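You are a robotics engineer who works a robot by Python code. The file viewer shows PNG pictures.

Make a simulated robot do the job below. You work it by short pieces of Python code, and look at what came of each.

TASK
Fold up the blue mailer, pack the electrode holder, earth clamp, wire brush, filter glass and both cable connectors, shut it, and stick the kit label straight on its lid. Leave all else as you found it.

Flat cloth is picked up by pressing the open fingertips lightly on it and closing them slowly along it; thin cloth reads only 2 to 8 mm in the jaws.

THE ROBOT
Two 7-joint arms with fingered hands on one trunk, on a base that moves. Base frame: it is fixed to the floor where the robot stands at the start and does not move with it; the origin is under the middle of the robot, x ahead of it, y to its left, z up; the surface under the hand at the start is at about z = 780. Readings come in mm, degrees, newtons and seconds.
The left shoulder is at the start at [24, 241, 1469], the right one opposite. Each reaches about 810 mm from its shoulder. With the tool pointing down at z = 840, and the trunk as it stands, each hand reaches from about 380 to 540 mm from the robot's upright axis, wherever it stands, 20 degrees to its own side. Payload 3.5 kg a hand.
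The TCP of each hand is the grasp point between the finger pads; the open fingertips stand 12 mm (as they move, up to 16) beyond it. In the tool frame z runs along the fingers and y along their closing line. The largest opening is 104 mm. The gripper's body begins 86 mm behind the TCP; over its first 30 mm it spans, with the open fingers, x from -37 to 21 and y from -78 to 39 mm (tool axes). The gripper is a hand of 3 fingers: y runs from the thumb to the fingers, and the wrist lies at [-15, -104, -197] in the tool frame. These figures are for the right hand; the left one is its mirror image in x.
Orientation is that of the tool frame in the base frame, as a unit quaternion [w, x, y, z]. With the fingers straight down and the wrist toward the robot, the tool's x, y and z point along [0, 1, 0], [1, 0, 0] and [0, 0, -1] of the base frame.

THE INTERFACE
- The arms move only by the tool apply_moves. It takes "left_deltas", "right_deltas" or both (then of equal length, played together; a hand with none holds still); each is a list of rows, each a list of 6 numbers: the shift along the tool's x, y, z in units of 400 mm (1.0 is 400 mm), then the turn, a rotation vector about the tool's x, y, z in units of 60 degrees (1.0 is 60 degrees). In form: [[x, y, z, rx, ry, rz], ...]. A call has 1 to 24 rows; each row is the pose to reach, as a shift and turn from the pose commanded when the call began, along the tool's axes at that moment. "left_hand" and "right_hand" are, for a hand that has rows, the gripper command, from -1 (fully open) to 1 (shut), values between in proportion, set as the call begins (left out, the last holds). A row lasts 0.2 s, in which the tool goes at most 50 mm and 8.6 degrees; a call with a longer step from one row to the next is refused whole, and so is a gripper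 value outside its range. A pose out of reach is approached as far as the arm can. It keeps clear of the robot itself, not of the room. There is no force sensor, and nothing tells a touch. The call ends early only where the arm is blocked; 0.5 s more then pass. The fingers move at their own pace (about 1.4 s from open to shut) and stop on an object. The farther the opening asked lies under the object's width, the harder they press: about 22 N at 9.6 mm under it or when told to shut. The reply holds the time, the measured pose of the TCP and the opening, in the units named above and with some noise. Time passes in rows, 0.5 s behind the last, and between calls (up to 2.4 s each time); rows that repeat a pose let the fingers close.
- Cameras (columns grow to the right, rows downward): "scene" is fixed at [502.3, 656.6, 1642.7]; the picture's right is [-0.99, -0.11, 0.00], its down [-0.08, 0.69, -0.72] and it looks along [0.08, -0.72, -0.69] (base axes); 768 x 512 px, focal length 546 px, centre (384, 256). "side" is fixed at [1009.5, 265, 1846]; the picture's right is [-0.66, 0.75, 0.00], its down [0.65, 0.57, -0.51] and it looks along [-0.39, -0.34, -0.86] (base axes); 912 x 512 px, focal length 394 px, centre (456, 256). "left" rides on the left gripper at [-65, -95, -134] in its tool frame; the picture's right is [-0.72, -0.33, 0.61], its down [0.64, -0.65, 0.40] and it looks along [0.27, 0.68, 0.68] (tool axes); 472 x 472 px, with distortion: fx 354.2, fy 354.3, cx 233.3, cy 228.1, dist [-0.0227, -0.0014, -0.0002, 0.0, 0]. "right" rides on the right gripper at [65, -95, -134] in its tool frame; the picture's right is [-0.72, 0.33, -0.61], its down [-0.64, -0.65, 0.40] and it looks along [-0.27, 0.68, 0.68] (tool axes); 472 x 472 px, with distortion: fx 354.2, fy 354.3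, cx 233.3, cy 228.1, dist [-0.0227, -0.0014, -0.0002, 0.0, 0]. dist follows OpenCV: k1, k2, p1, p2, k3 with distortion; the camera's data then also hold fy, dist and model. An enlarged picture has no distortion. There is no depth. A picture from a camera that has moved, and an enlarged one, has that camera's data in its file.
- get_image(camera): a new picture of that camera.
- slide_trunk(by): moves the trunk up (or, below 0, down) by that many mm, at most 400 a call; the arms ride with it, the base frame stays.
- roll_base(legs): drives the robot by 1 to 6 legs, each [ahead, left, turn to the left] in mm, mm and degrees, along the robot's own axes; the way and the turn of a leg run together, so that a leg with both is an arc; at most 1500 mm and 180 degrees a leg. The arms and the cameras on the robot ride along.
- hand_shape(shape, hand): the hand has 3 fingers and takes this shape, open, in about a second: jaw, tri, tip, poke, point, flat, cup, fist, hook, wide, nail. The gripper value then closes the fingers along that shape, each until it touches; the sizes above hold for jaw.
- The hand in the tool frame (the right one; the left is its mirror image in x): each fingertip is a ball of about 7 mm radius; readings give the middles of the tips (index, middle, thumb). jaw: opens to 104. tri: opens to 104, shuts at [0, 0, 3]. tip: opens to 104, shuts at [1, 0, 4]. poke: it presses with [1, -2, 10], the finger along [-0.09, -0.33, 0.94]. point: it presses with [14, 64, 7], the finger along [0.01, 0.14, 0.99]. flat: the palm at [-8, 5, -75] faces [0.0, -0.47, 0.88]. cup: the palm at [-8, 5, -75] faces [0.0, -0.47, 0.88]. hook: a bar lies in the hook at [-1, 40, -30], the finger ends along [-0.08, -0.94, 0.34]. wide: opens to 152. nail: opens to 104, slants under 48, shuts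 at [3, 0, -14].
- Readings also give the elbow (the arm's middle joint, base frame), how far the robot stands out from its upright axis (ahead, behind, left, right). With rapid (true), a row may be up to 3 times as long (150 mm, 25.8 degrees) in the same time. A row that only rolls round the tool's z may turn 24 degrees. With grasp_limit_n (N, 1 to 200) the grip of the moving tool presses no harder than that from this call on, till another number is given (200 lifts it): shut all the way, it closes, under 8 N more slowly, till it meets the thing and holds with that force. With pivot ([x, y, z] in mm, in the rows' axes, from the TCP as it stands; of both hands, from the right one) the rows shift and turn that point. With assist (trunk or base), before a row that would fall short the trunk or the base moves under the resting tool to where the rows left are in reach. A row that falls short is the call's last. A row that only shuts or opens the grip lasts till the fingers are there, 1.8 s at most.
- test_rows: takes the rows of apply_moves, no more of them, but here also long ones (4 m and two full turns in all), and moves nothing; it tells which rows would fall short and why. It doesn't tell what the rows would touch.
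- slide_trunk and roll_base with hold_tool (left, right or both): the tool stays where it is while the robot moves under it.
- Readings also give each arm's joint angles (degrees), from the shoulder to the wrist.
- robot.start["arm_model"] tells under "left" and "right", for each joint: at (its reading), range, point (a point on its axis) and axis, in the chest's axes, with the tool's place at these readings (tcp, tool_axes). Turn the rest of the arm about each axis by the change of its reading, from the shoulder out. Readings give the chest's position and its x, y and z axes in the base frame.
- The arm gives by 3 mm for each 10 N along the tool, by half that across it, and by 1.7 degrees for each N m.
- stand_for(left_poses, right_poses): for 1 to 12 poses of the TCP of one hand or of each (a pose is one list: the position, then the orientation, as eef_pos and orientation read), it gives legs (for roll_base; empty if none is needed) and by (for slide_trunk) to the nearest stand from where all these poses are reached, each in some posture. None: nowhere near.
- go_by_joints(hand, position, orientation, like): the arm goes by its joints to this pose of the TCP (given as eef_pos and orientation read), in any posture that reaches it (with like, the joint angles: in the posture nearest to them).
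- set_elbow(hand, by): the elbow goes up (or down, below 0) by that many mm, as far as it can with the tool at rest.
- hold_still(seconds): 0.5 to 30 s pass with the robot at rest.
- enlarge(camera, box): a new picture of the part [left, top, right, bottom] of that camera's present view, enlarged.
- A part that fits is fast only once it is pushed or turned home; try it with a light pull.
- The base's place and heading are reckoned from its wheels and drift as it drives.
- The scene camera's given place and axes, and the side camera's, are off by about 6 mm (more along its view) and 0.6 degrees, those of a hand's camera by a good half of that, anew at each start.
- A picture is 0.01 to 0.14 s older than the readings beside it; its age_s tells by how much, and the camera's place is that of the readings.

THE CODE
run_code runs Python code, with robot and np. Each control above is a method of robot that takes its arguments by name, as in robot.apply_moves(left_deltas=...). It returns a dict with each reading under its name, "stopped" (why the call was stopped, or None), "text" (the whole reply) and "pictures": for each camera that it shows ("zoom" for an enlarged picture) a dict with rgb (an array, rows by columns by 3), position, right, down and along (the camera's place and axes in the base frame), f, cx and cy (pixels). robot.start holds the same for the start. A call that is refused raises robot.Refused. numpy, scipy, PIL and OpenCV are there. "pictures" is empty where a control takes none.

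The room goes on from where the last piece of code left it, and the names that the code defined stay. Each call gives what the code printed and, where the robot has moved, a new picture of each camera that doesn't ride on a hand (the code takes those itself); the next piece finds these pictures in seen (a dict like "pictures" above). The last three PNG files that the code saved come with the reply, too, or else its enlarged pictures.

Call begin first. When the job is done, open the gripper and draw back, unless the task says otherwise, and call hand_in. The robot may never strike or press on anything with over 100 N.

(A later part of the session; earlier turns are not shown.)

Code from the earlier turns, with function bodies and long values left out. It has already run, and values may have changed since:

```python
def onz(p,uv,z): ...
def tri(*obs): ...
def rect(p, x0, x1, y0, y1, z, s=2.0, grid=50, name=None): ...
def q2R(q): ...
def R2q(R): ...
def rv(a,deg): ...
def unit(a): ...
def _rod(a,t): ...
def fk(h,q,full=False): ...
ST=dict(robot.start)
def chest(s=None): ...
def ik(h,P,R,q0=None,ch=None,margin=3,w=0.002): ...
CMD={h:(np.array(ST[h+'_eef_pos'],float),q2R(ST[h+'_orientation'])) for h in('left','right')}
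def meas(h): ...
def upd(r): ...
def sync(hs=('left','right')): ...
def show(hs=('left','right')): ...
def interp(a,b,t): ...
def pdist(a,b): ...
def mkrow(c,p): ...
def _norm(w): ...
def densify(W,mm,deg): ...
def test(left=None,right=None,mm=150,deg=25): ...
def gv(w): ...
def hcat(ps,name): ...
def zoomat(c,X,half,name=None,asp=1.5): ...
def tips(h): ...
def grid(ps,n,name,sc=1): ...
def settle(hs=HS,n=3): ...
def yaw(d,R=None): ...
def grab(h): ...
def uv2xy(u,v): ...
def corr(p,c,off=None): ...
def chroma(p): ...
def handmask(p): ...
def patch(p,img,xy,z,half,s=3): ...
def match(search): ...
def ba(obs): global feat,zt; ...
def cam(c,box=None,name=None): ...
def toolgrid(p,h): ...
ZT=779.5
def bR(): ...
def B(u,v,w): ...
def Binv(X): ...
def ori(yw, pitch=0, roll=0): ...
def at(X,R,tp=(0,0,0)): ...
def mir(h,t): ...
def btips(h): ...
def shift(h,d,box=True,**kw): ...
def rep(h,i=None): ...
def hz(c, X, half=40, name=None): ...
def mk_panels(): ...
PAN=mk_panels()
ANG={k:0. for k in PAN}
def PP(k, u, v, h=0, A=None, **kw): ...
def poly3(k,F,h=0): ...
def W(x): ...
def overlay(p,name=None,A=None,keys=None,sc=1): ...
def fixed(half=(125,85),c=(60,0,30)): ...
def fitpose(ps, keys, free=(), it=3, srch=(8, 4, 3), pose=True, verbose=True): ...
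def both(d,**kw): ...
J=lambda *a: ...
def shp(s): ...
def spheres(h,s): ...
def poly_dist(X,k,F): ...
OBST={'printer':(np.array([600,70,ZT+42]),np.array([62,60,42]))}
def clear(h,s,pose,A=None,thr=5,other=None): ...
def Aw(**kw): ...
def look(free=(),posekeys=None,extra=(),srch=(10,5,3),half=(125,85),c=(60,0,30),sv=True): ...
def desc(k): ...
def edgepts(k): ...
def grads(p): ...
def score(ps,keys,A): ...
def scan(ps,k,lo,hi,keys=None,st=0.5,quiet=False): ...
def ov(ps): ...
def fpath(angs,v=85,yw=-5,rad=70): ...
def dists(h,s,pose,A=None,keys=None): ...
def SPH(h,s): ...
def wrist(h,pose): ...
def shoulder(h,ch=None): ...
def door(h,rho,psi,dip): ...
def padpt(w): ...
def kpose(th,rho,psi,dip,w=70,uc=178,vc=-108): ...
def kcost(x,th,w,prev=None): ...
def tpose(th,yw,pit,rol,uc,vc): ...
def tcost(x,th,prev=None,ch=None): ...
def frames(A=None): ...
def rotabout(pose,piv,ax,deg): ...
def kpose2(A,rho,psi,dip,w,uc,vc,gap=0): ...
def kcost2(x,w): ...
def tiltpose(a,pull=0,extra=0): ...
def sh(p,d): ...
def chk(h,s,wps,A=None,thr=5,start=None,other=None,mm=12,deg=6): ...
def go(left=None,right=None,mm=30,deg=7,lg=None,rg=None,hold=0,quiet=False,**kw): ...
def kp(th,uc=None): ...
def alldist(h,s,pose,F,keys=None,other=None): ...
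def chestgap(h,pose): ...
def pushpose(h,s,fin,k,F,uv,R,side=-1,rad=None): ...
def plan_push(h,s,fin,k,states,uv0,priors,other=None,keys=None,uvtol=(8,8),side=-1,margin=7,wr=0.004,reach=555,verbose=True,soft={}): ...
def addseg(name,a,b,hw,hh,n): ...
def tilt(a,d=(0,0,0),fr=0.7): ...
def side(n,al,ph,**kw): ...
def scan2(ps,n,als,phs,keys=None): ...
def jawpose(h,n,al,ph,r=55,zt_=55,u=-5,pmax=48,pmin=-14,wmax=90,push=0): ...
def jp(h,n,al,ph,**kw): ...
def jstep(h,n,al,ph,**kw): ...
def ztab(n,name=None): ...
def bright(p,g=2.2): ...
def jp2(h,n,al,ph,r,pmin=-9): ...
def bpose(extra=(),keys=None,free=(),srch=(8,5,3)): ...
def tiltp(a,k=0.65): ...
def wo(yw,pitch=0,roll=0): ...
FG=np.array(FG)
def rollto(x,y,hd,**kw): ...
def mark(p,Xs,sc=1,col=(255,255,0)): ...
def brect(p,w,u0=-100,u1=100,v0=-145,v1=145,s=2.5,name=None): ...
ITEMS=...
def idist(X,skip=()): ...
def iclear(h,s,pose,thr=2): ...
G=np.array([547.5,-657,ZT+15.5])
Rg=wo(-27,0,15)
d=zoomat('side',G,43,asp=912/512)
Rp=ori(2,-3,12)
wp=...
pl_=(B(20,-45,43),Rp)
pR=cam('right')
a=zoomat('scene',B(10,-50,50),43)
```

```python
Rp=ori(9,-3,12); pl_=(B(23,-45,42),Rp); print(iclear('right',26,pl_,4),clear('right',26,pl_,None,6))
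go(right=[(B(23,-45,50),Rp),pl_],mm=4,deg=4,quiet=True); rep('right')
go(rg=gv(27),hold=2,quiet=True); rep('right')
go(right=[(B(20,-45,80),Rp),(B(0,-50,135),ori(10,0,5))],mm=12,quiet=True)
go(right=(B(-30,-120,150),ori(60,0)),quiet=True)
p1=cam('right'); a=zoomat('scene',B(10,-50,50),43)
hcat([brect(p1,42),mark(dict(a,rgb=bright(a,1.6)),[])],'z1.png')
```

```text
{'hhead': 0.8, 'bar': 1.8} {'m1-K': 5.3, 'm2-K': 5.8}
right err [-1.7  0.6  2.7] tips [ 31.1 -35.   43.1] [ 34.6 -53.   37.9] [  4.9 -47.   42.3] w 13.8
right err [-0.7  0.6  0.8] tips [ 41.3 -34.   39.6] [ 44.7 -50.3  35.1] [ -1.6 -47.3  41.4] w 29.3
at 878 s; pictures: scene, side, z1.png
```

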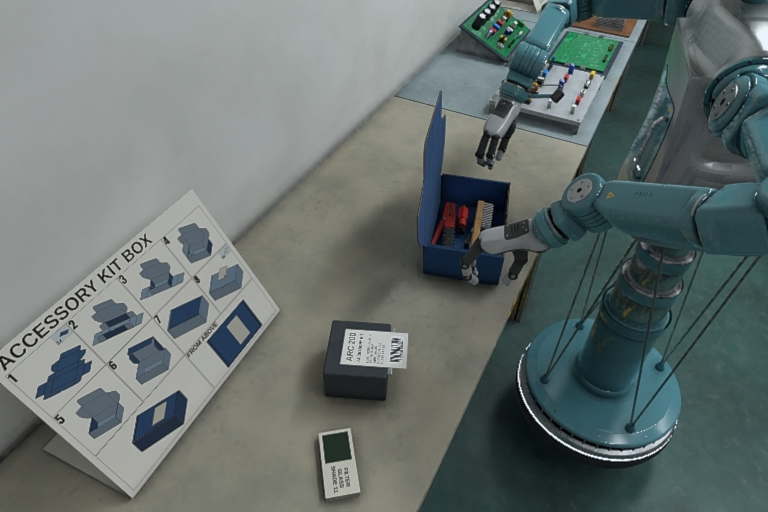

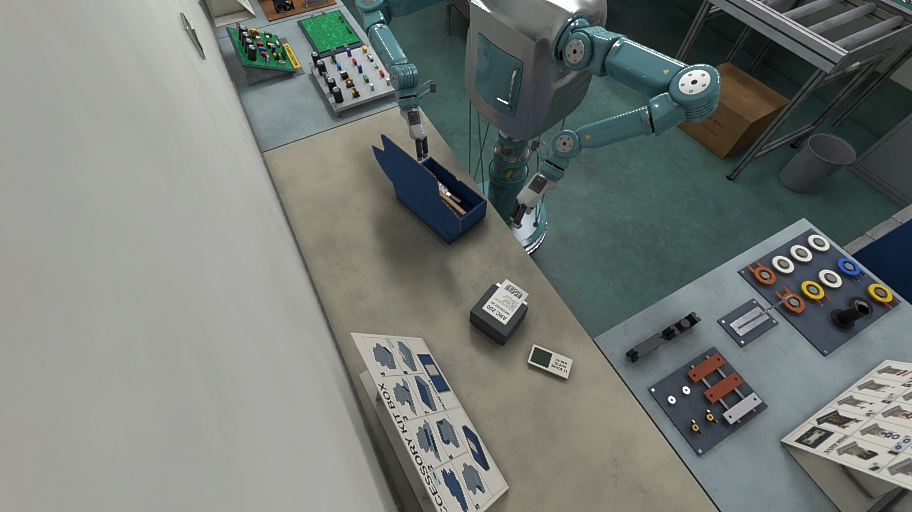

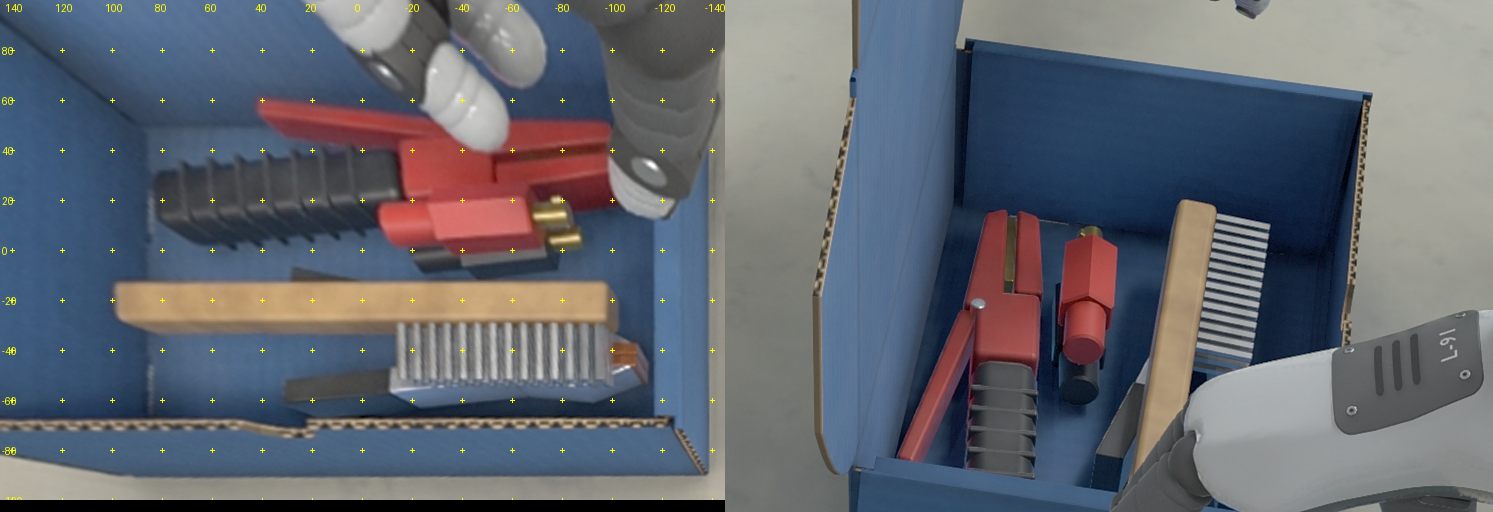

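```python
ITEMS.update(bar=((-28,-13),(-98,100),(25,43)),bris=((-53,-28),(-98,-12),(26,42)),red=((4,27),(-80,-6),(24,46)),cjaw=((-42,-12),(-105,-20),(3,25)),chand=((-56,3),(-20,45),(3,25)))
go(left=(np.array([400,-30,965.]),wo(0,5)),quiet=True)
rollto(15,-200,-10,hold_tool='right'); show()
G=np.array([617.3,252.8,ZT+13.5]); Rg=wo(17.5,0)
wp=[(G+[-30,-10,150],Rg),(G+[0,0,90],Rg),(G+[0,0,40],Rg)]
chk('left',74,wp+[(G,Rg)],thr=25); test(left=wp+[(G,Rg)])
```

```text
None [17.5, -203.3, -10.3] [50.7, -209.2, 1249.4] edge dist 256
left p [460.4 120.6 965.8] err [0. 0. 0.] rot err 0.0 w 40.8 q [ 20. 101. -45. 136.  26. -46.  85.]
right p [ 376.4 -443.1  928.7] err [0. 0. 0.] rot err 0.0 w 26.7 q [  87.   62. -105.  121.   77.  -36.   -4.]
n 30 reach 521 {'i3-table': (3.3, 29), 'm3-table': (2.5, 29), 't3-table': (2.7, 29), 'm2-table': (13.8, 29), 'i2-table': (16.9, 29), 't2-table': (21.8, 29)}
every row is in reach
left fingertips at the last pose, as now bent (base frame): [[644.0, 256.0, 788.0], [639.0, 272.0, 788.0], [590.0, 245.0, 789.0]]
at 883 s; pictures: scene, side
```

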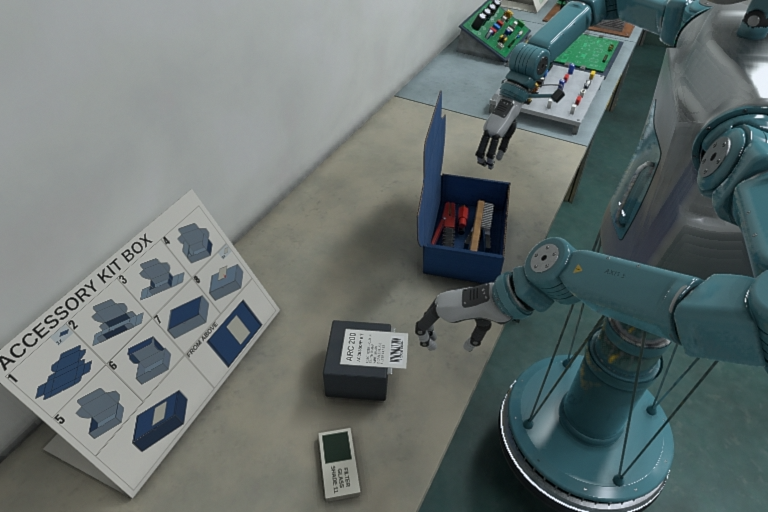

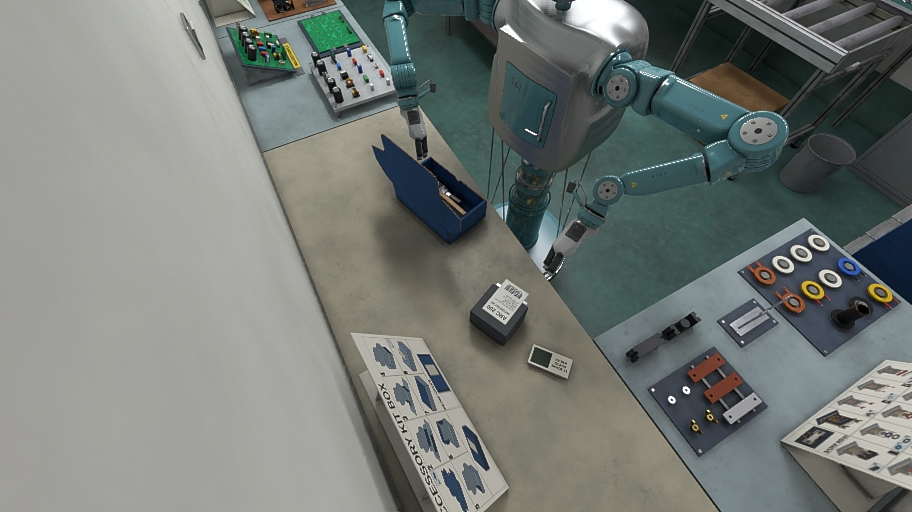

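```python
go(left=wp[:2],lg=gv(74),quiet=True); go(left=wp[2],mm=12,quiet=True); show(('left',))
p1=cam('left'); Xs=list(FG)
err=meas('left')[0]-CMD['left'][0]
go(left=(G-err*0.7,Rg),mm=7,quiet=True); show(('left',))
go(left=CMD['left'],lg=1,hold=3,quiet=True,grasp_limit_n=12); show(('left',)); print(ST['left_fingertips'])
zg=ST['left_eef_pos'][2]
go(left=(G+[0,0,25],Rg),mm=6,hold=2,quiet=True); show(('left',)); print(ST['left_fingertips'])
pL=cam('left'); d=zoomat('side',G,43,asp=912/512)
hcat([mark(p1,Xs,1),mark(pL,[],1),d],'z1.png')
```

```text
left p [616.7 254.  831.9] err [-0.6  1.2 -1.1] rot err 0.2 w 73.3 q [ 30.  60. -36.  72.  43. -44.  40.]
left p [618.5 252.6 793.5] err [ 0.8  0.6 -0.3] rot err 0.2 w 73.3 q [ 30.  56. -36.  64.  41. -39.  38.]
left p [618.3 253.1 793.6] err [ 0.6  1.1 -0.2] rot err 0.1 w 48.3 q [ 30.  56. -36.  64.  41. -39.  38.]
[[-6.0, 29.1, 4.2], [10.6, 30.4, 4.3], [-0.1, -34.1, 2.9]]
left p [616.4 252.  815.2] err [-0.9 -0.8 -2.8] rot err 0.1 w 46.5 q [ 30.  58. -35.  69.  42. -42.  39.]
[[-6.0, 29.1, 4.2], [10.6, 30.4, 4.3], [-0.5, -35.4, 3.0]]
at 891 s; pictures: scene, side, z1.png
```

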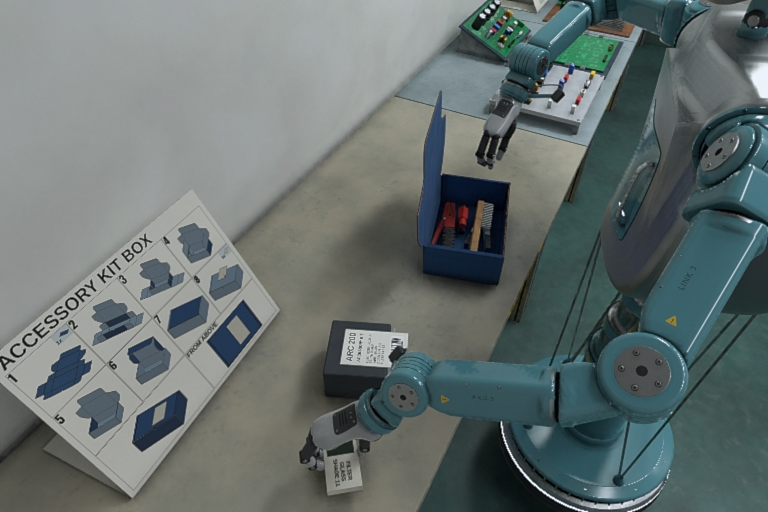

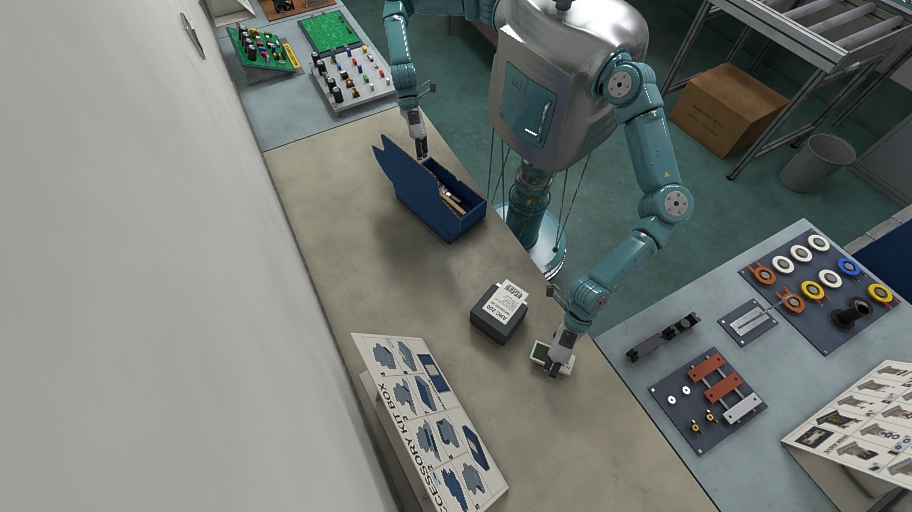

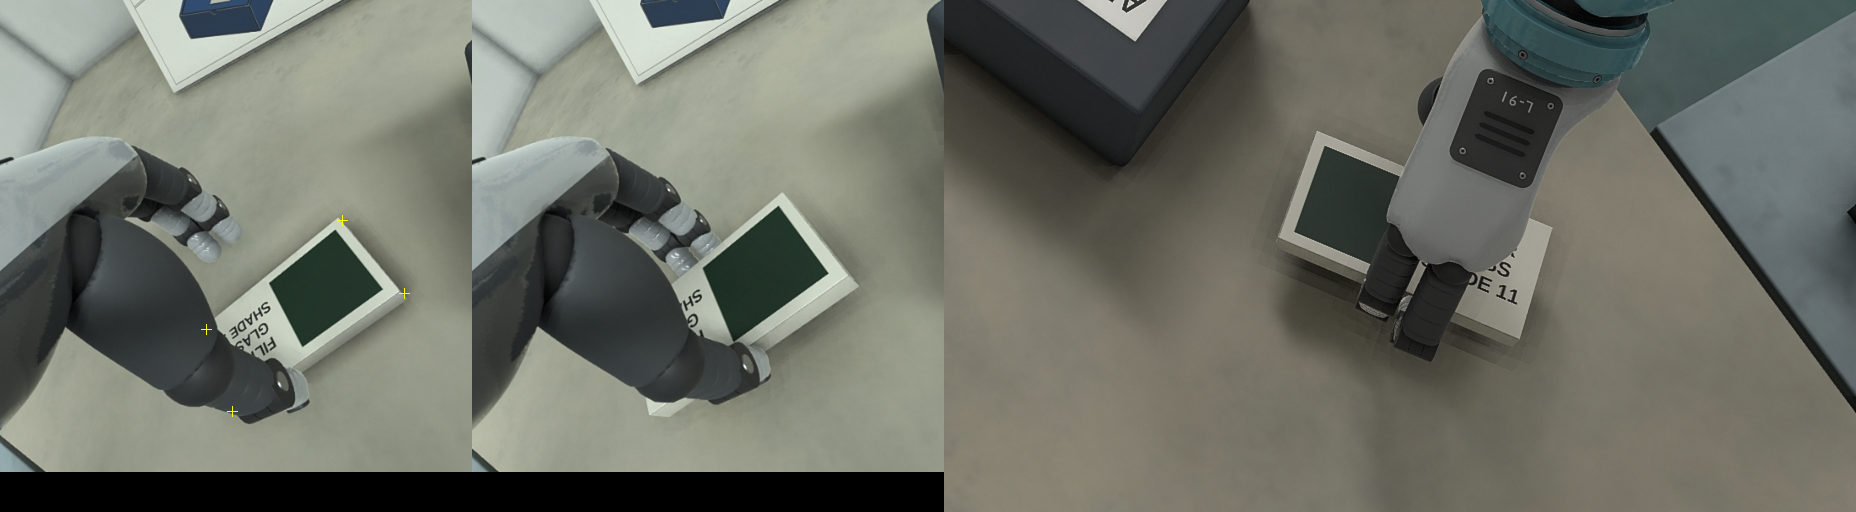

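```python
hz_=zg-ZT
wp=[(G+[0,0,135],Rg),(np.array([470,150,930.]),wo(5,0)),(np.array([420,-20,925.]),wo(-5,0))]
chk('left',48,wp,thr=25)
go(left=wp,mm=22,quiet=True); show(('left',))
rollto(-40,-350,-10,hold_tool='both'); show()
wr=[(B(-40,-260,150),ori(40,0))]; test(right=wr); go(right=wr,quiet=True)
Rp=ori(0,0)
wp=[(B(-15,150,140),Rp),(B(-12,-42,135),Rp),(B(-11,-42,80),Rp)]
pl_=(B(-11,-42,45.5+hz_),Rp)
chk('left',50,wp+[pl_],thr=10,other=('right',27,CMD['right'])); test(left=wp+[pl_]); print(iclear('left',60,pl_,4),clear('left',60,pl_,None,8)); show()
```

```text
n 40 reach 504 {}
left p [419.3 -21.3 924.1] err [-0.7 -1.3 -0.9] rot err 0.1 w 46.3 q [ 22.  62. -44. 143.  20. -84.  70.]
None [-42.6, -346.9, -9.9] [-8.2, -353.4, 1250.3] edge dist 265
left p [419.9 -18.5 922.1] err [0. 0. 0.] rot err 0.0 w 46.3 q [ 14.  93. -38. 125.  36. -42.  67.]
right p [ 375.  -440.3  930.2] err [0. 0. 0.] rot err 0.0 w 26.7 q [ 84.  33. -99. 109.  63. -43.  21.]
every row is in reach
right fingertips at the last pose, as now bent (base frame): [[368.0, -567.0, 925.0], [378.0, -580.0, 925.0], [338.0, -595.0, 926.0]]
n 38 reach 395 {}
every row is in reach
left fingertips at the last pose, as now bent (base frame): [[432.0, -375.0, 836.0], [433.0, -358.0, 836.0], [369.0, -363.0, 837.0]]
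{'red': 2.6} {}
left p [419.7 -18.6 922.3] err [-0.2 -0.1  0.2] rot err 0.1 w 46.3 q [ 13.  93. -38. 125.  36. -42.  67.]
right p [ 354.5 -582.6  929.6] err [-0.3 -1.   0.1] rot err 0.1 w 26.7 q [ 81.  58. -98. 121.  54. -43.  31.]
at 901 s; pictures: scene, side
```

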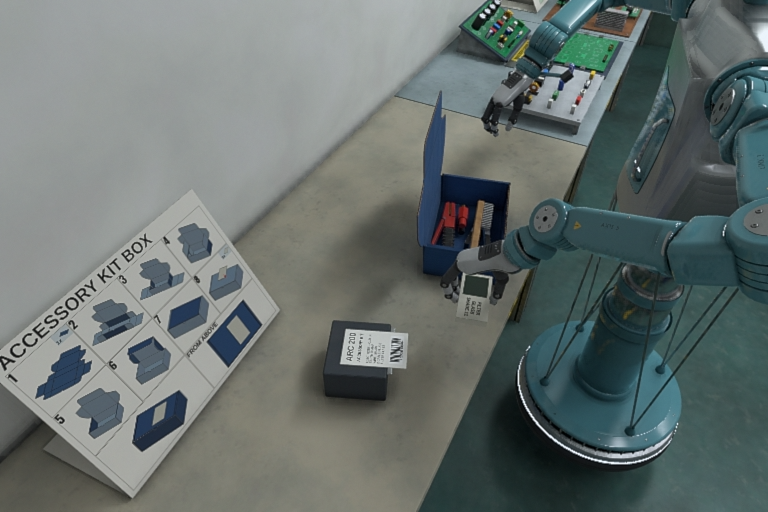

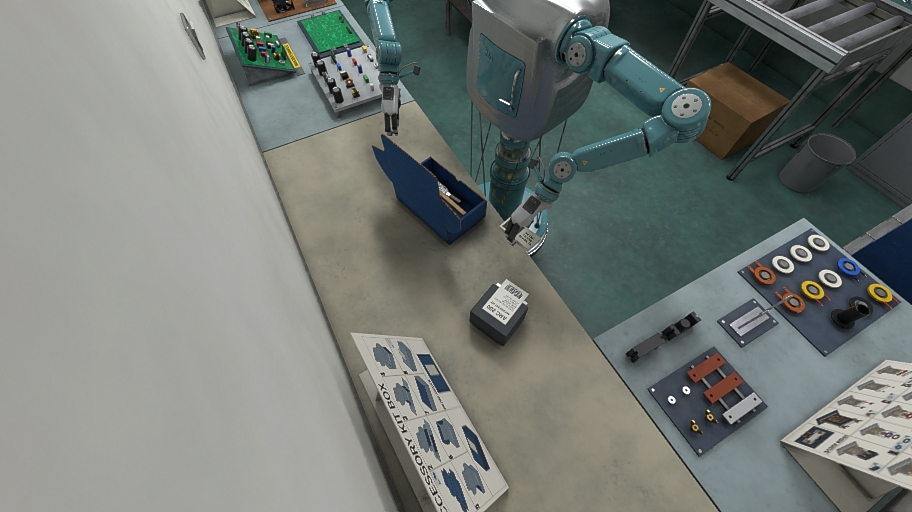

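```python
go(left=wp[:2],mm=22,quiet=True); go(left=wp[2],mm=12,quiet=True); rep('left')
go(left=(B(-12,-42,66),Rp),mm=6,quiet=True); rep('left')
pL=cam('left'); a=zoomat('scene',B(0,-30,50),43)
hcat([brect(pL,66),mark(dict(a,rgb=bright(a,1.6)),[])],'z1.png')
```

```text
left err [-0.8  1.3  0. ] tips [ 15.  -47.   75.4] [ 17.7 -29.4  76. ] [-47.7 -39.7  77.5] w 45.9
left err [-0.2  0.5  0.6] tips [ 15.3 -46.9  63.4] [ 17.2 -30.2  62.6] [-47.2 -41.9  64. ] w 46.9
at 908 s; pictures: scene, side, z1.png
```

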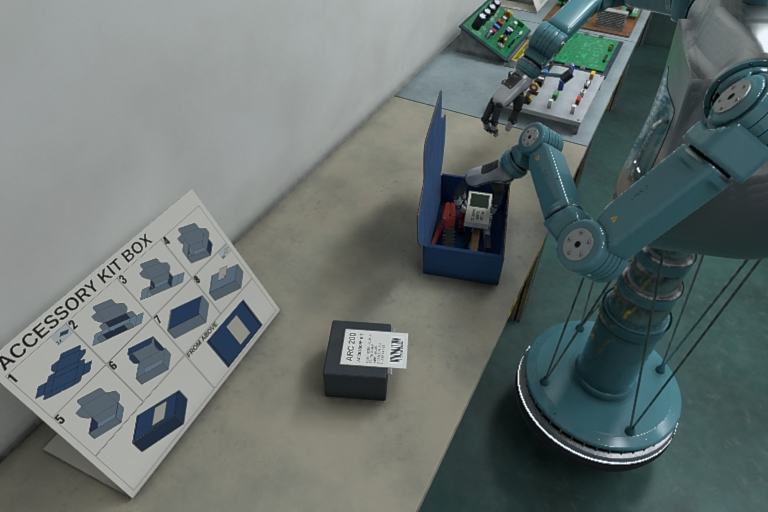

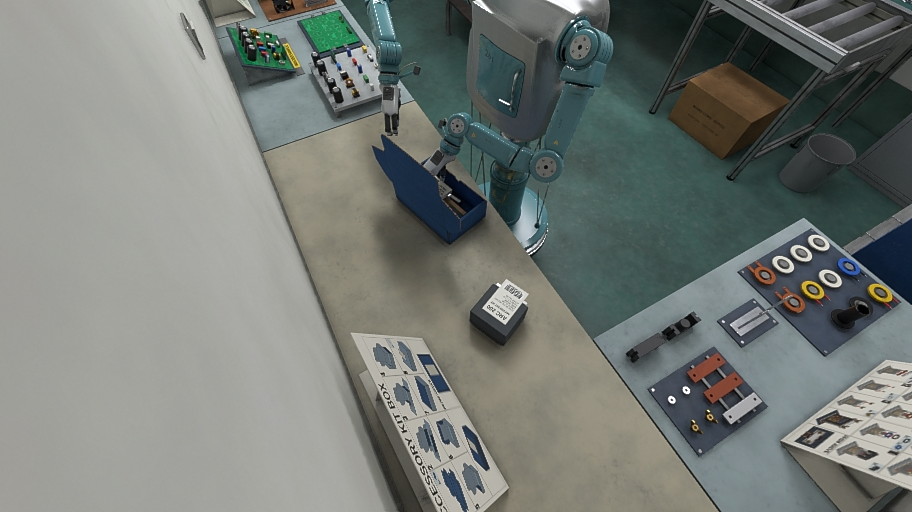

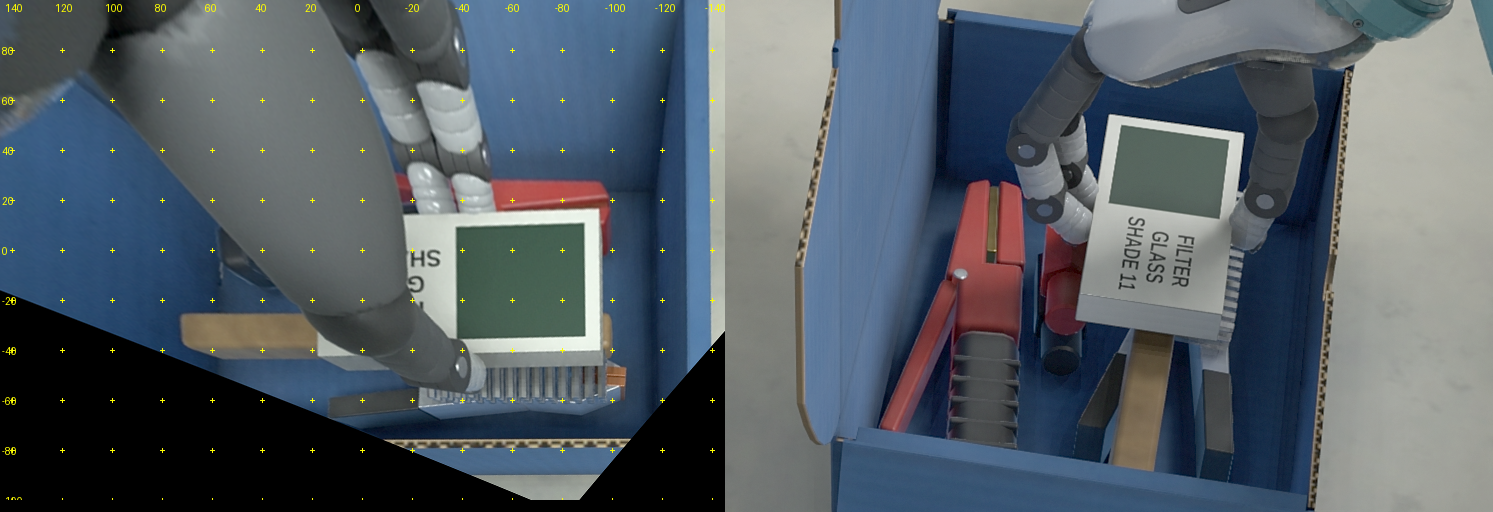

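```python
go(left=[(B(-6,-42,66),Rp),(B(-6,-42,59),Rp)],mm=4,quiet=True); rep('left')
go(lg=gv(62),hold=2,quiet=True); rep('left')
go(left=[(B(-6,-42,90),Rp),(B(-20,0,145),Rp)],mm=12,quiet=True)
go(left=(B(-40,150,160),ori(-50,0)),quiet=True)
pL=cam('left'); a=zoomat('scene',B(0,-10,50),48)
hcat([brect(pL,58),mark(dict(a,rgb=bright(a,1.6)),[])],'z1.png')
ps=list(fixed()); fitpose(ps,['base','F','SR','TR','SL','TL','K'])
```

```text
left err [-1.   0.4  2.1] tips [ 20.5 -47.   57.9] [ 22.5 -30.3  57.1] [-42.4 -41.3  58.3] w 46.8
left err [0.1 1.6 0.4] tips [ 32.6 -47.6  54.8] [ 32.4 -29.6  55.2] [-44.7 -40.9  55.6] w 62.0
n 256 med 0.64 o [ 419.  -326.5  779.5] th -5.31 {}
at 915 s; pictures: scene, side, z1.png
```

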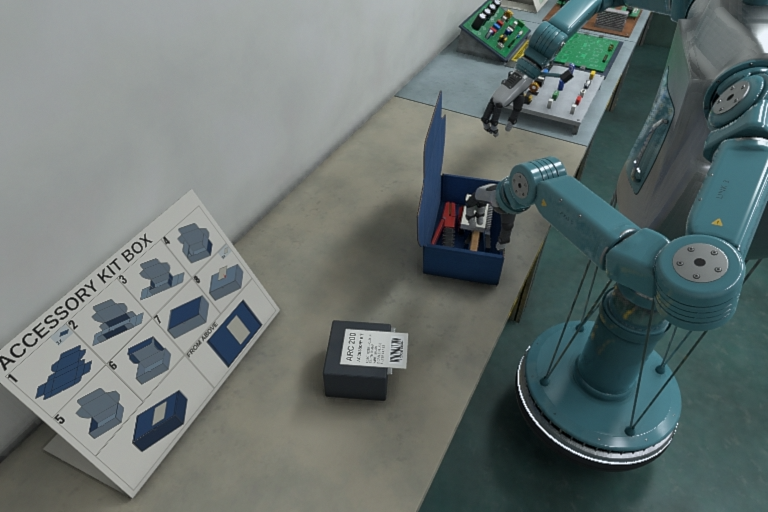

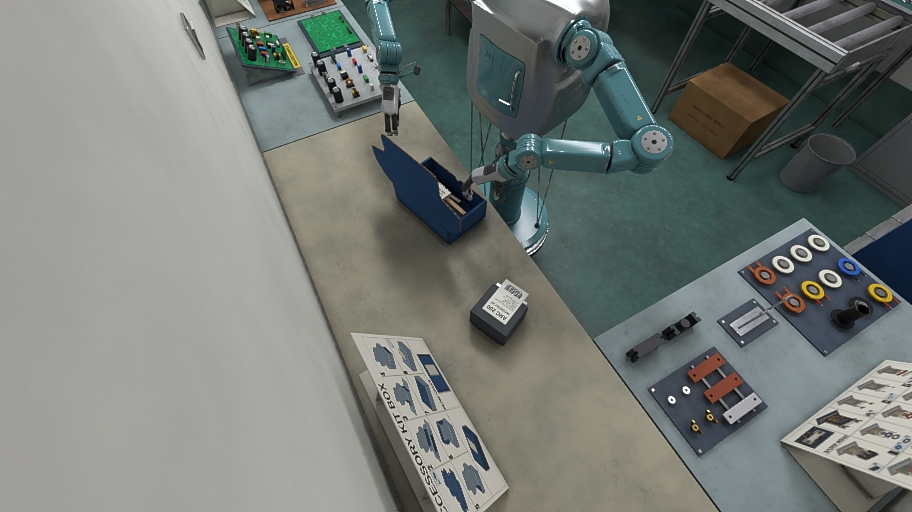

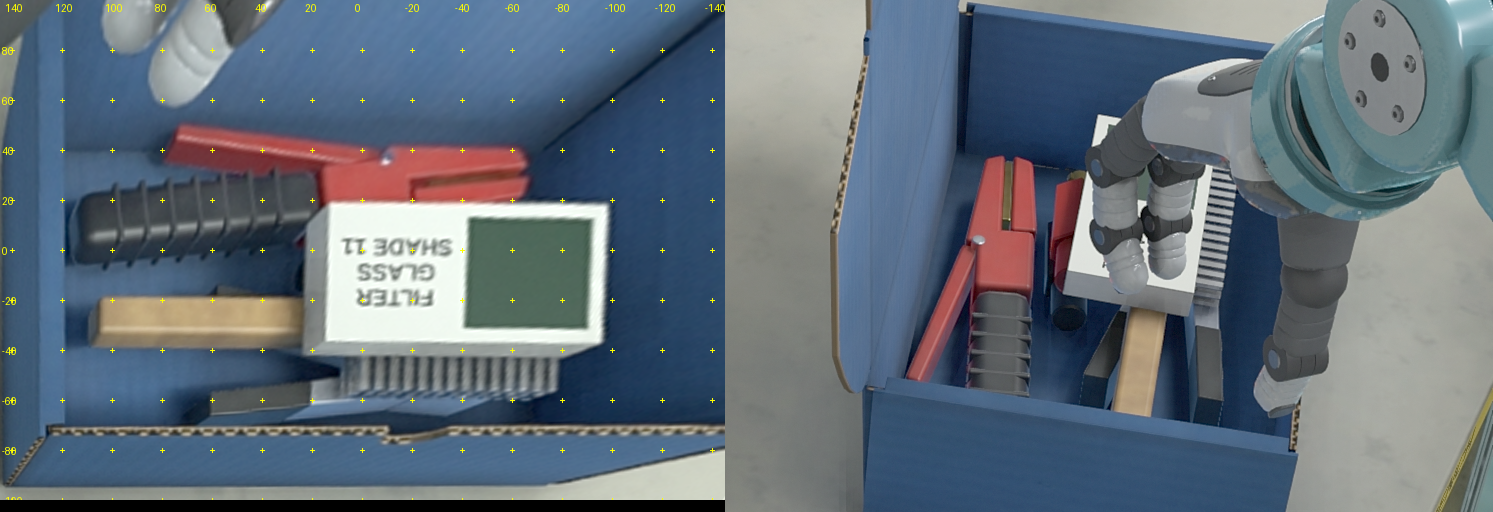

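```python
ITEMS['glass']=((-36,19),(-97,14),(43,63))
ps=list(fixed(half=(135,95),c=(60,0,120)))+[cam('right'),cam('left')]
fitpose(ps[:2],['K','lid','tuck','fL','fR'],free=['K','lid','tuck','fL','fR'],pose=False,srch=(8,5,3))
for k in ('K','lid','tuck','fL','fR','F','SL'): print(k,PAN[k])
hcat([overlay(p) for p in ps[:2]],'z1.png')
```

```text
n 95 med 0.17 o [ 419.  -326.5  779.5] th -5.31 {'K': np.float64(87.7), 'lid': np.float64(-1.8), 'tuck': np.float64(0.5), 'fL': np.float64(-0.3), 'fR': np.float64(0.2)}
K ('base', (81.7, 0), (0, -1), [(81.7, -130), (163.7, -130), (163.7, 130), (81.7, 130)])
lid ('K', (163.7, 0), (0, -1), [(163.7, -122), (322.4, -122), (322.4, 122), (163.7, 122)])
tuck ('lid', (322.4, 0), (0, -1), [(322.4, -118), (378, -118), (392, -112), (398, -98), (398, 98), (392, 112), (378, 118), (322.4, 118)])
fL ('lid', (0, 122), (1, 0), [(165, 122), (167, 133), (177, 153), (200, 174), (233, 194), (290, 194), (316, 122)])
fR ('lid', (0, -122), (-1, 0), [(165, -122), (167, -133), (177, -153), (200, -174), (233, -194), (290, -194), (316, -122)])
F ('base', (-81.7, 0), (0, 1), [(-81.7, -130.5), (-162.2, -130.5), (-162.2, -10.5), (-155, -8), (-151.7, 0), (-155, 8), (-162.2, 10.5), (-162.2, 130.5), (-81.7, 130.5)])
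SL ('base', (0, 133.2), (1, 0), [(-83, 133.2), (-83, 215.2), (83, 215.2), (83, 133.2)])
at 915 s; pictures: z1.png
```

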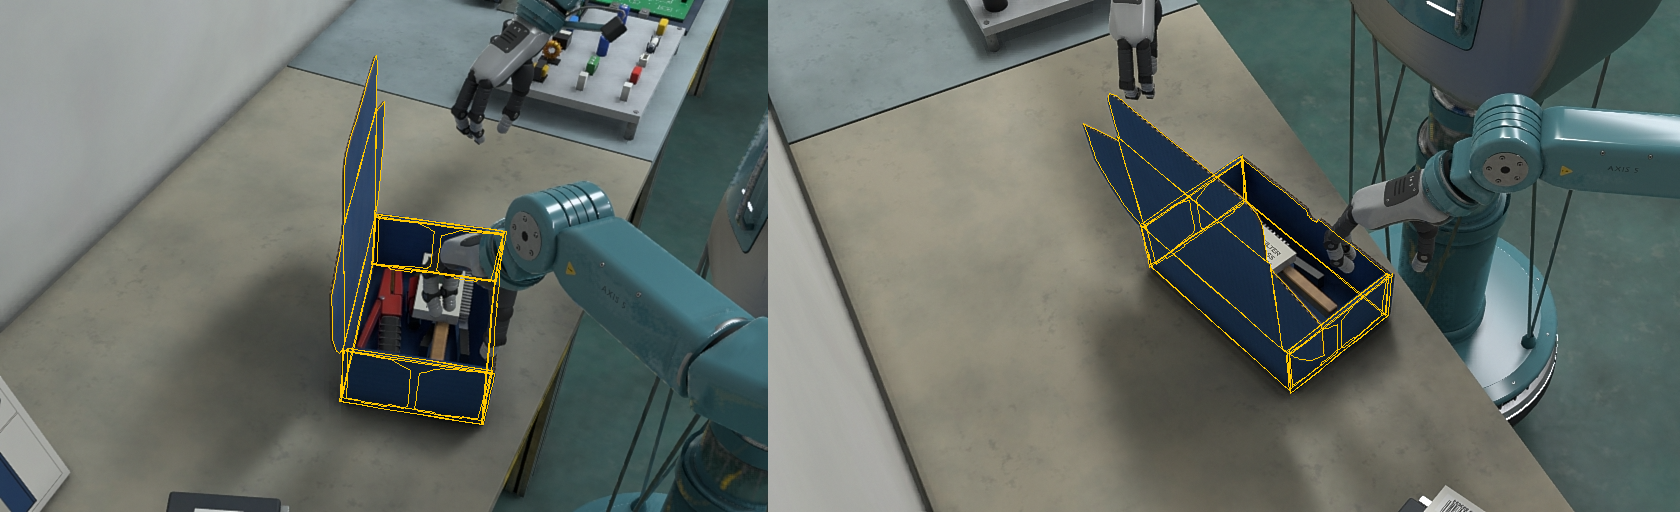

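```python
def Rzy(z,y):
    z=unit(z); y=np.array(y,float); y=unit(y-z*(y@z)); return bR()@np.c_[np.cross(y,z),y,z]
A10=Aw(lid=8)
Rs=Rzy([np.cos(np.radians(20)),0,np.sin(np.radians(20))],[0,-1,0])
S2=shp(2); print({k:np.round(S2[k][2],1) for k in 'imt'})
def supp(A,s=128,v=10,gap=0,R=Rs):
    p=at(W(PP('lid',163.7+s,v,9,A=A)),R,[0,0,3.5])
    n,C,r=spheres('left',2); F=frames(A); dmin=(poly_dist(Binv(p[0]+C@p[1].T),'lid',F)-r).min()
    nrm=bR()@F['lid'][0][:,2]
    return (p[0]+nrm*(gap-dmin),R)
sp=supp(A10); print(Binv(sp[0]),Binv(wrist('left',sp)))
def tuckp(al,A,pit,d=60,v=10):
    R=ori(0,pit); S=shp(90); tp=(S['i'][2]+S['m'][2])/2
    return at(W(PP('tuck',322.4+d,v,-8.5,A=dict(A,tuck=al))),R,tp)
als=[0,15,30,45,60,75,90,100,108]
TP=[tuckp(a,A10,np.interp(a,[0,108],[15,25])) for a in als]
for a,p in zip(als,TP): print(a,Binv(p[0]).round(0),Binv(wrist('right',p)).round(0),round(np.linalg.norm(wrist('right',p)-shoulder('right'))),clear('right',90,p,dict(A10,tuck=a),6,('left',2,sp)),clear('left',2,sp,dict(A10,tuck=a),6))
print(iclear('left',2,sp,10))
pre=(B(-30,60,190),Rs)
chk('left',2,[(B(-50,130,200),ori(-50,30)),pre,sp],A=A10,thr=10)
test(left=[(B(-50,130,200),ori(-50,30)),pre,sp])
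t0=tuckp(0,ANG,15); t0=sh(t0,[12,0,0])
wr=[(B(-60,-200,330),ori(15,15)),sh(t0,[0,0,55]),t0]
chk('right',90,wr,thr=10); test(right=wr+TP)
```

```text
{'i': array([6. , 3.6, 4. ]), 'm': array([-10. ,   2.2,   2.5]), 't': array([-1. , -4.6,  2.1])}
[ 58.6  10.  208.6] [-131.6  114.   155.3]
0 [ 21.  13. 292.] [-131.   -2.  455.] 424 {'i2-tuck': -3.9, 'i3-tuck': -3.8, 'm2-tuck': 3.8, 'm3-tuck': 0.5} {'cam-F': -1.5, 'i3-lid': 0.0, 'm3-lid': 5.4, 't3-lid': 2.8, 'cam-eFL': -10.2, 'cam-SL': -11.2, 'cam-TL': -16.1, 'cam-IL': -16.0}
15 [  5.  12. 289.] [-150.   -2.  449.] 411 {'i2-tuck': -0.3, 'i3-tuck': -0.3, 'm3-tuck': 0.4} {'cam-F': -1.5, 'i3-lid': 0.0, 'm3-lid': 5.4, 't3-lid': 2.8, 'cam-eFL': -10.2, 'cam-SL': -11.2, 'cam-TL': -16.1, 'cam-IL': -16.0}
30 [ -9.  13. 283.] [-168.   -3.  438.] 400 {'i2-tuck': 3.2, 'i3-tuck': -0.1, 'm3-tuck': 0.3} {'cam-F': -1.5, 'i3-lid': 0.0, 'm3-lid': 5.4, 't3-lid': 2.8, 'cam-eFL': -10.2, 'cam-SL': -11.2, 'cam-TL': -16.1, 'cam-IL': -16.0}
45 [-22.  12. 272.] [-185.   -3.  424.] 391 {'i3-tuck': 0.0, 'm3-tuck': 0.2} {'cam-F': -1.5, 'i3-lid': 0.0, 'm3-lid': 5.4, 't3-lid': 2.8, 'cam-eFL': -10.2, 'cam-SL': -11.2, 'cam-TL': -16.1, 'cam-IL': -16.0}
60 [-32.  12. 259.] [-198.   -3.  407.] 385 {'i3-tuck': 0.2, 'm3-tuck': 0.0} {'cam-F': -1.5, 'i3-lid': 0.0, 'm3-lid': 5.4, 't3-lid': 2.8, 'cam-eFL': -10.2, 'cam-SL': -11.2, 'cam-TL': -16.1, 'cam-IL': -16.0}
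75 [-38.  13. 243.] [-208.   -3.  387.] 383 {'i3-tuck': 0.3, 'm3-tuck': -0.1} {'cam-F': -1.5, 'i3-lid': 0.0, 'm3-lid': 5.4, 't3-lid': 2.8, 'cam-eFL': -10.2, 'cam-SL': -11.2, 'cam-TL': -16.1, 'cam-IL': -16.0}
90 [-40.  12. 227.] [-214.   -3.  366.] 385 {'i3-tuck': 0.4, 'm3-tuck': -0.2} {'cam-F': -1.5, 'i3-lid': 0.0, 'm3-lid': 5.4, 't3-lid': 2.8, 'cam-eFL': -10.2, 'cam-SL': -11.2, 'cam-TL': -16.1, 'cam-IL': -16.0}
100 [-39.  13. 215.] [-215.   -2.  352.] 388 {'i3-tuck': 0.5, 'm3-tuck': -0.3} {'cam-F': -1.5, 'i3-lid': 0.0, 'm3-lid': 5.4, 't3-lid': 2.8, 'cam-eFL': -10.2, 'cam-SL': -11.2, 'cam-TL': -16.1, 'cam-IL': -16.0}
108 [-38.  13. 206.] [-215.   -2.  341.] 392 {'i3-tuck': 0.6, 'm3-tuck': -0.4, 'm3-other': 6.0} {'cam-F': -1.5, 'i3-lid': 0.0, 'm3-lid': 5.4, 't3-lid': 2.8, 'm1-tuck': 0.4, 'm2-tuck': 3.1, 'm3-tuck': 5.7, 'cam-eFL': -10.2, 'cam-SL': -11.2, 'cam-TL': -16.1, 'cam-IL': -16.0}
{}
n 33 reach 404 {'cam-F': (-18.8, 30), 'cam-eFL': (-17.5, 30), 'cam-SL': (-21.6, 30), 'cam-TL': (-22.0, 30), 'cam-IL': (-19.0, 31), 'i3-lid': (0.0, 32), 'm3-lid': (5.4, 32), 't3-lid': (2.8, 32)}
every row is in reach
left fingertips at the last pose, as now bent (base frame): [[480.0, -359.0, 985.0], [475.0, -359.0, 1001.0], [485.0, -282.0, 990.0]]
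n 42 reach 461 {'i2-tuck': (3.9, 41), 'i3-tuck': (6.3, 41)}
right hand would fall short: row 2 (row 2: joint 4 at its end (1 is at the shoulder); short by 19.0 mm and 3.0 degrees; another posture of the arm reaches the last pose; with assist the robot looks for a place from which the rows are in reach)
right fingertips at the last pose, as now bent (base frame): [[404.0, -308.0, 990.0], [403.0, -325.0, 990.0], [366.0, -310.0, 974.0]]
at 915 s; pictures: scene, side
```

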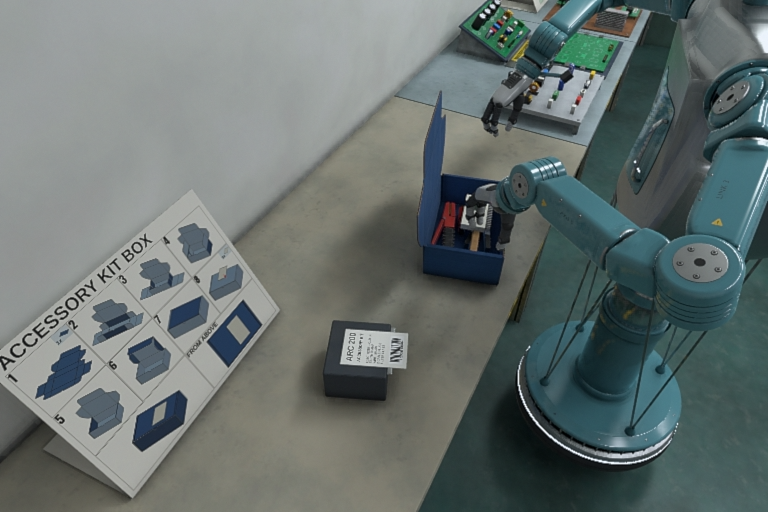

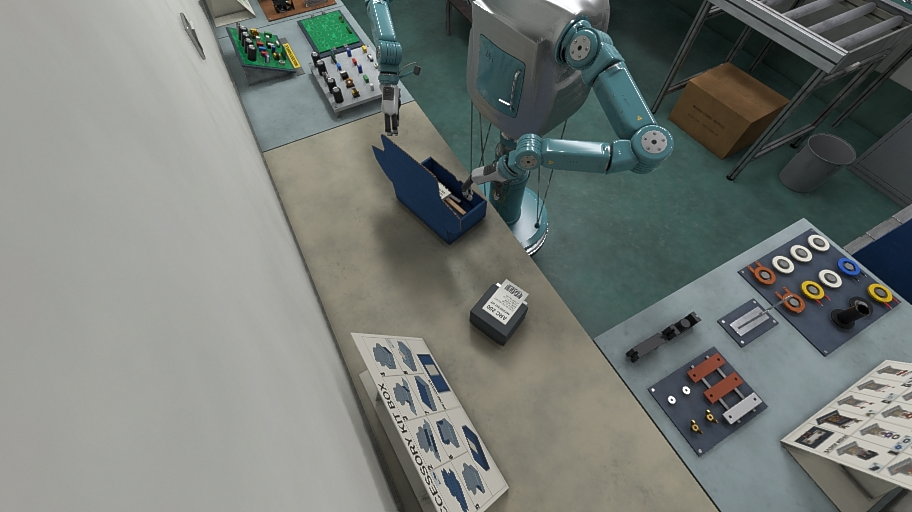

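```python
A10=Aw(lid=6)
best=[]
for up in (6,10,14,18):
  for rl in (0,10,20,30):
    for s in (122,128,134):
        R=Rzy([np.cos(np.radians(up)),0,np.sin(np.radians(up))],[0,-np.cos(np.radians(rl)),-np.sin(np.radians(rl))])
        p=supp(A10,s,10,0,R); c=clear('left',2,p,dict(A10,tuck=108),30)
        m=min([v for k,v in c.items() if not k.endswith('lid')]+[30]); best.append((m,s,up,rl))
for s in (122,128,134): print(sorted([b for b in best if b[1]==s],reverse=True)[:4])
r=upd(robot.slide_trunk(by=80,hold_tool='both')); print(r['stopped'],r['chest position']); sync(); show()
```

```text
[(7.8, 122, 14, 10), (6.6, 122, 18, 20), (3.6, 122, 10, 10), (2.6, 122, 14, 20)]
[(4.7, 128, 18, 10), (1.8, 128, 14, 10), (0.9, 128, 18, 20), (-2.3, 128, 10, 10)]
[(0.1, 134, 18, 10), (-4.0, 134, 14, 10), (-4.9, 134, 18, 20), (-6.6, 134, 18, 0)]
None [-24.1, -350.8, 1329.1]
left p [ 391.1 -173.   939.5] err [0. 0. 0.] rot err 0.0 w 62.0 q [ 29.  65. -52. 114.  61. -43.  -2.]
right p [ 354.2 -582.5  928.8] err [0. 0. 0.] rot err 0.0 w 26.7 q [  71.   51. -102.  108.   46.  -34.   31.]
at 917 s; pictures: scene, side
```

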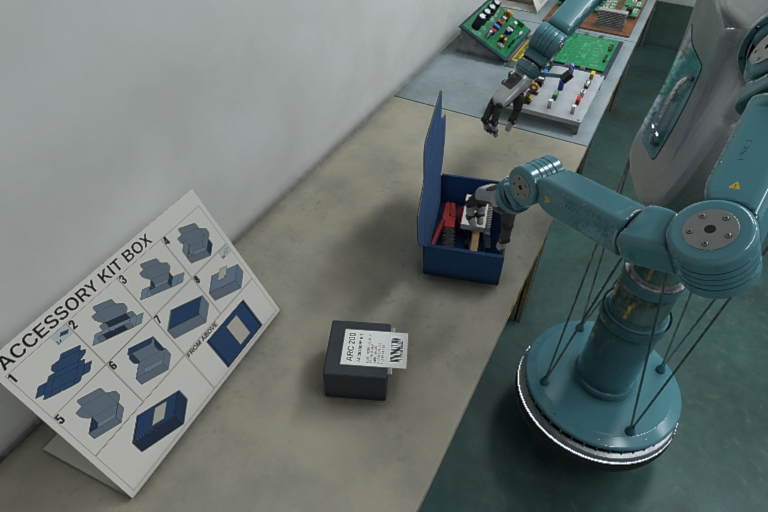

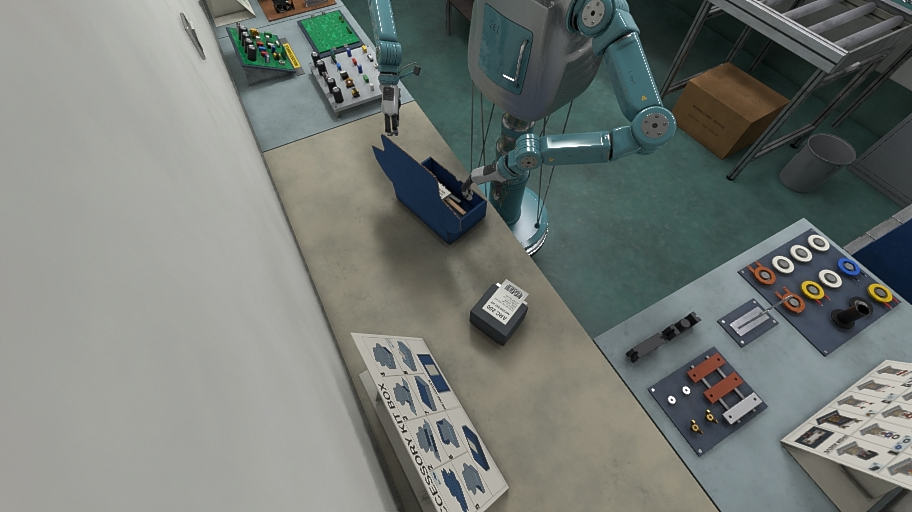

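```python
up,rl,V0=18,8,45
Rs=Rzy([np.cos(np.radians(up)),0,np.sin(np.radians(up))],[0,-np.cos(np.radians(rl)),-np.sin(np.radians(rl))])
sp=supp(A10,126,V0,0,Rs); print(Binv(sp[0]),clear('left',2,sp,dict(A10,tuck=108),15))
als=[0,15,30,45,60,75,90,100,108]
TP=[tuckp(a,A10,np.interp(a,[0,108],[3,15]),d=62,v=V0) for a in als]
for a,p in zip(als,TP): print(a,Binv(wrist('right',p)).round(0),round(np.linalg.norm(wrist('right',p)-shoulder('right'))),clear('right',90,p,dict(A10,tuck=a),8,('left',2,sp)))
wl=[(B(-30,130,210),ori(-60,35)),(B(-10,V0+30,225),Rs),sh(sp,[-10,0,5]),sp]
chk('left',2,wl,A=A10,thr=15); test(left=wl)
t0=sh(tuckp(0,ANG,3,d=62,v=V0),[12,0,0])
wr=[(B(0,-230,250),ori(25,10)),(B(0,-130,345),ori(10,10)),sh(t0,[0,0,50]),t0]
chk('right',90,wr,thr=15); test(right=wr+TP)
```

```text
[ 63.   45.  207.4] {'i2-lid': 12.9, 'i3-lid': 0.0, 'm2-lid': 10.5, 'm3-lid': 5.4, 't3-lid': 3.0, 'm1-tuck': 6.9, 'm2-tuck': 9.4, 'm3-tuck': 9.8, 't1-tuck': 8.9, 't2-tuck': 11.1, 't3-tuck': 14.6, 'cam-SL': 13.8, 'cam-TL': 13.4}
0 [-87.  32. 496.] 492 {'i2-tuck': -1.1, 'i3-tuck': -1.1, 'm2-tuck': 6.7, 'm3-tuck': 0.5}
15 [-109.   32.  490.] 478 {'i2-tuck': 2.3, 'i3-tuck': -0.1, 'm3-tuck': 0.3}
30 [-130.   32.  480.] 465 {'i2-tuck': 5.6, 'i3-tuck': -0.0, 'm3-tuck': 0.2}
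45 [-148.   32.  466.] 455 {'i3-tuck': 0.1, 'm3-tuck': 0.1}
60 [-164.   33.  448.] 448 {'i3-tuck': 0.3, 'm3-tuck': -0.1}
75 [-176.   32.  428.] 446 {'i3-tuck': 0.4, 'm3-tuck': -0.2}
90 [-185.   32.  407.] 448 {'i3-tuck': 0.5, 'm3-tuck': -0.3}
100 [-187.   32.  392.] 451 {'i3-tuck': 0.6, 'm3-tuck': -0.4}
108 [-188.   32.  380.] 455 {'i3-tuck': 0.6, 'm3-tuck': -0.4, 't3-other': 7.3}
n 33 reach 460 {'i3-lid': (0.0, 32), 't3-lid': (3.0, 32), 'i2-lid': (12.9, 32), 'm2-lid': (10.5, 32), 'm3-lid': (5.4, 32), 'cam-SL': (13.8, 32), 'cam-TL': (13.4, 32)}
every row is in reach
left fingertips at the last pose, as now bent (base frame): [[491.0, -324.0, 979.0], [486.0, -326.0, 995.0], [492.0, -249.0, 994.0]]
n 43 reach 523 {'i3-tuck': (9.5, 42), 'm3-tuck': (12.4, 41), 'i2-tuck': (9.1, 42)}
every row is in reach
right fingertips at the last pose, as now bent (base frame): [[409.0, -271.0, 998.0], [408.0, -288.0, 998.0], [369.0, -274.0, 988.0]]
at 917 s; pictures: scene, side
```

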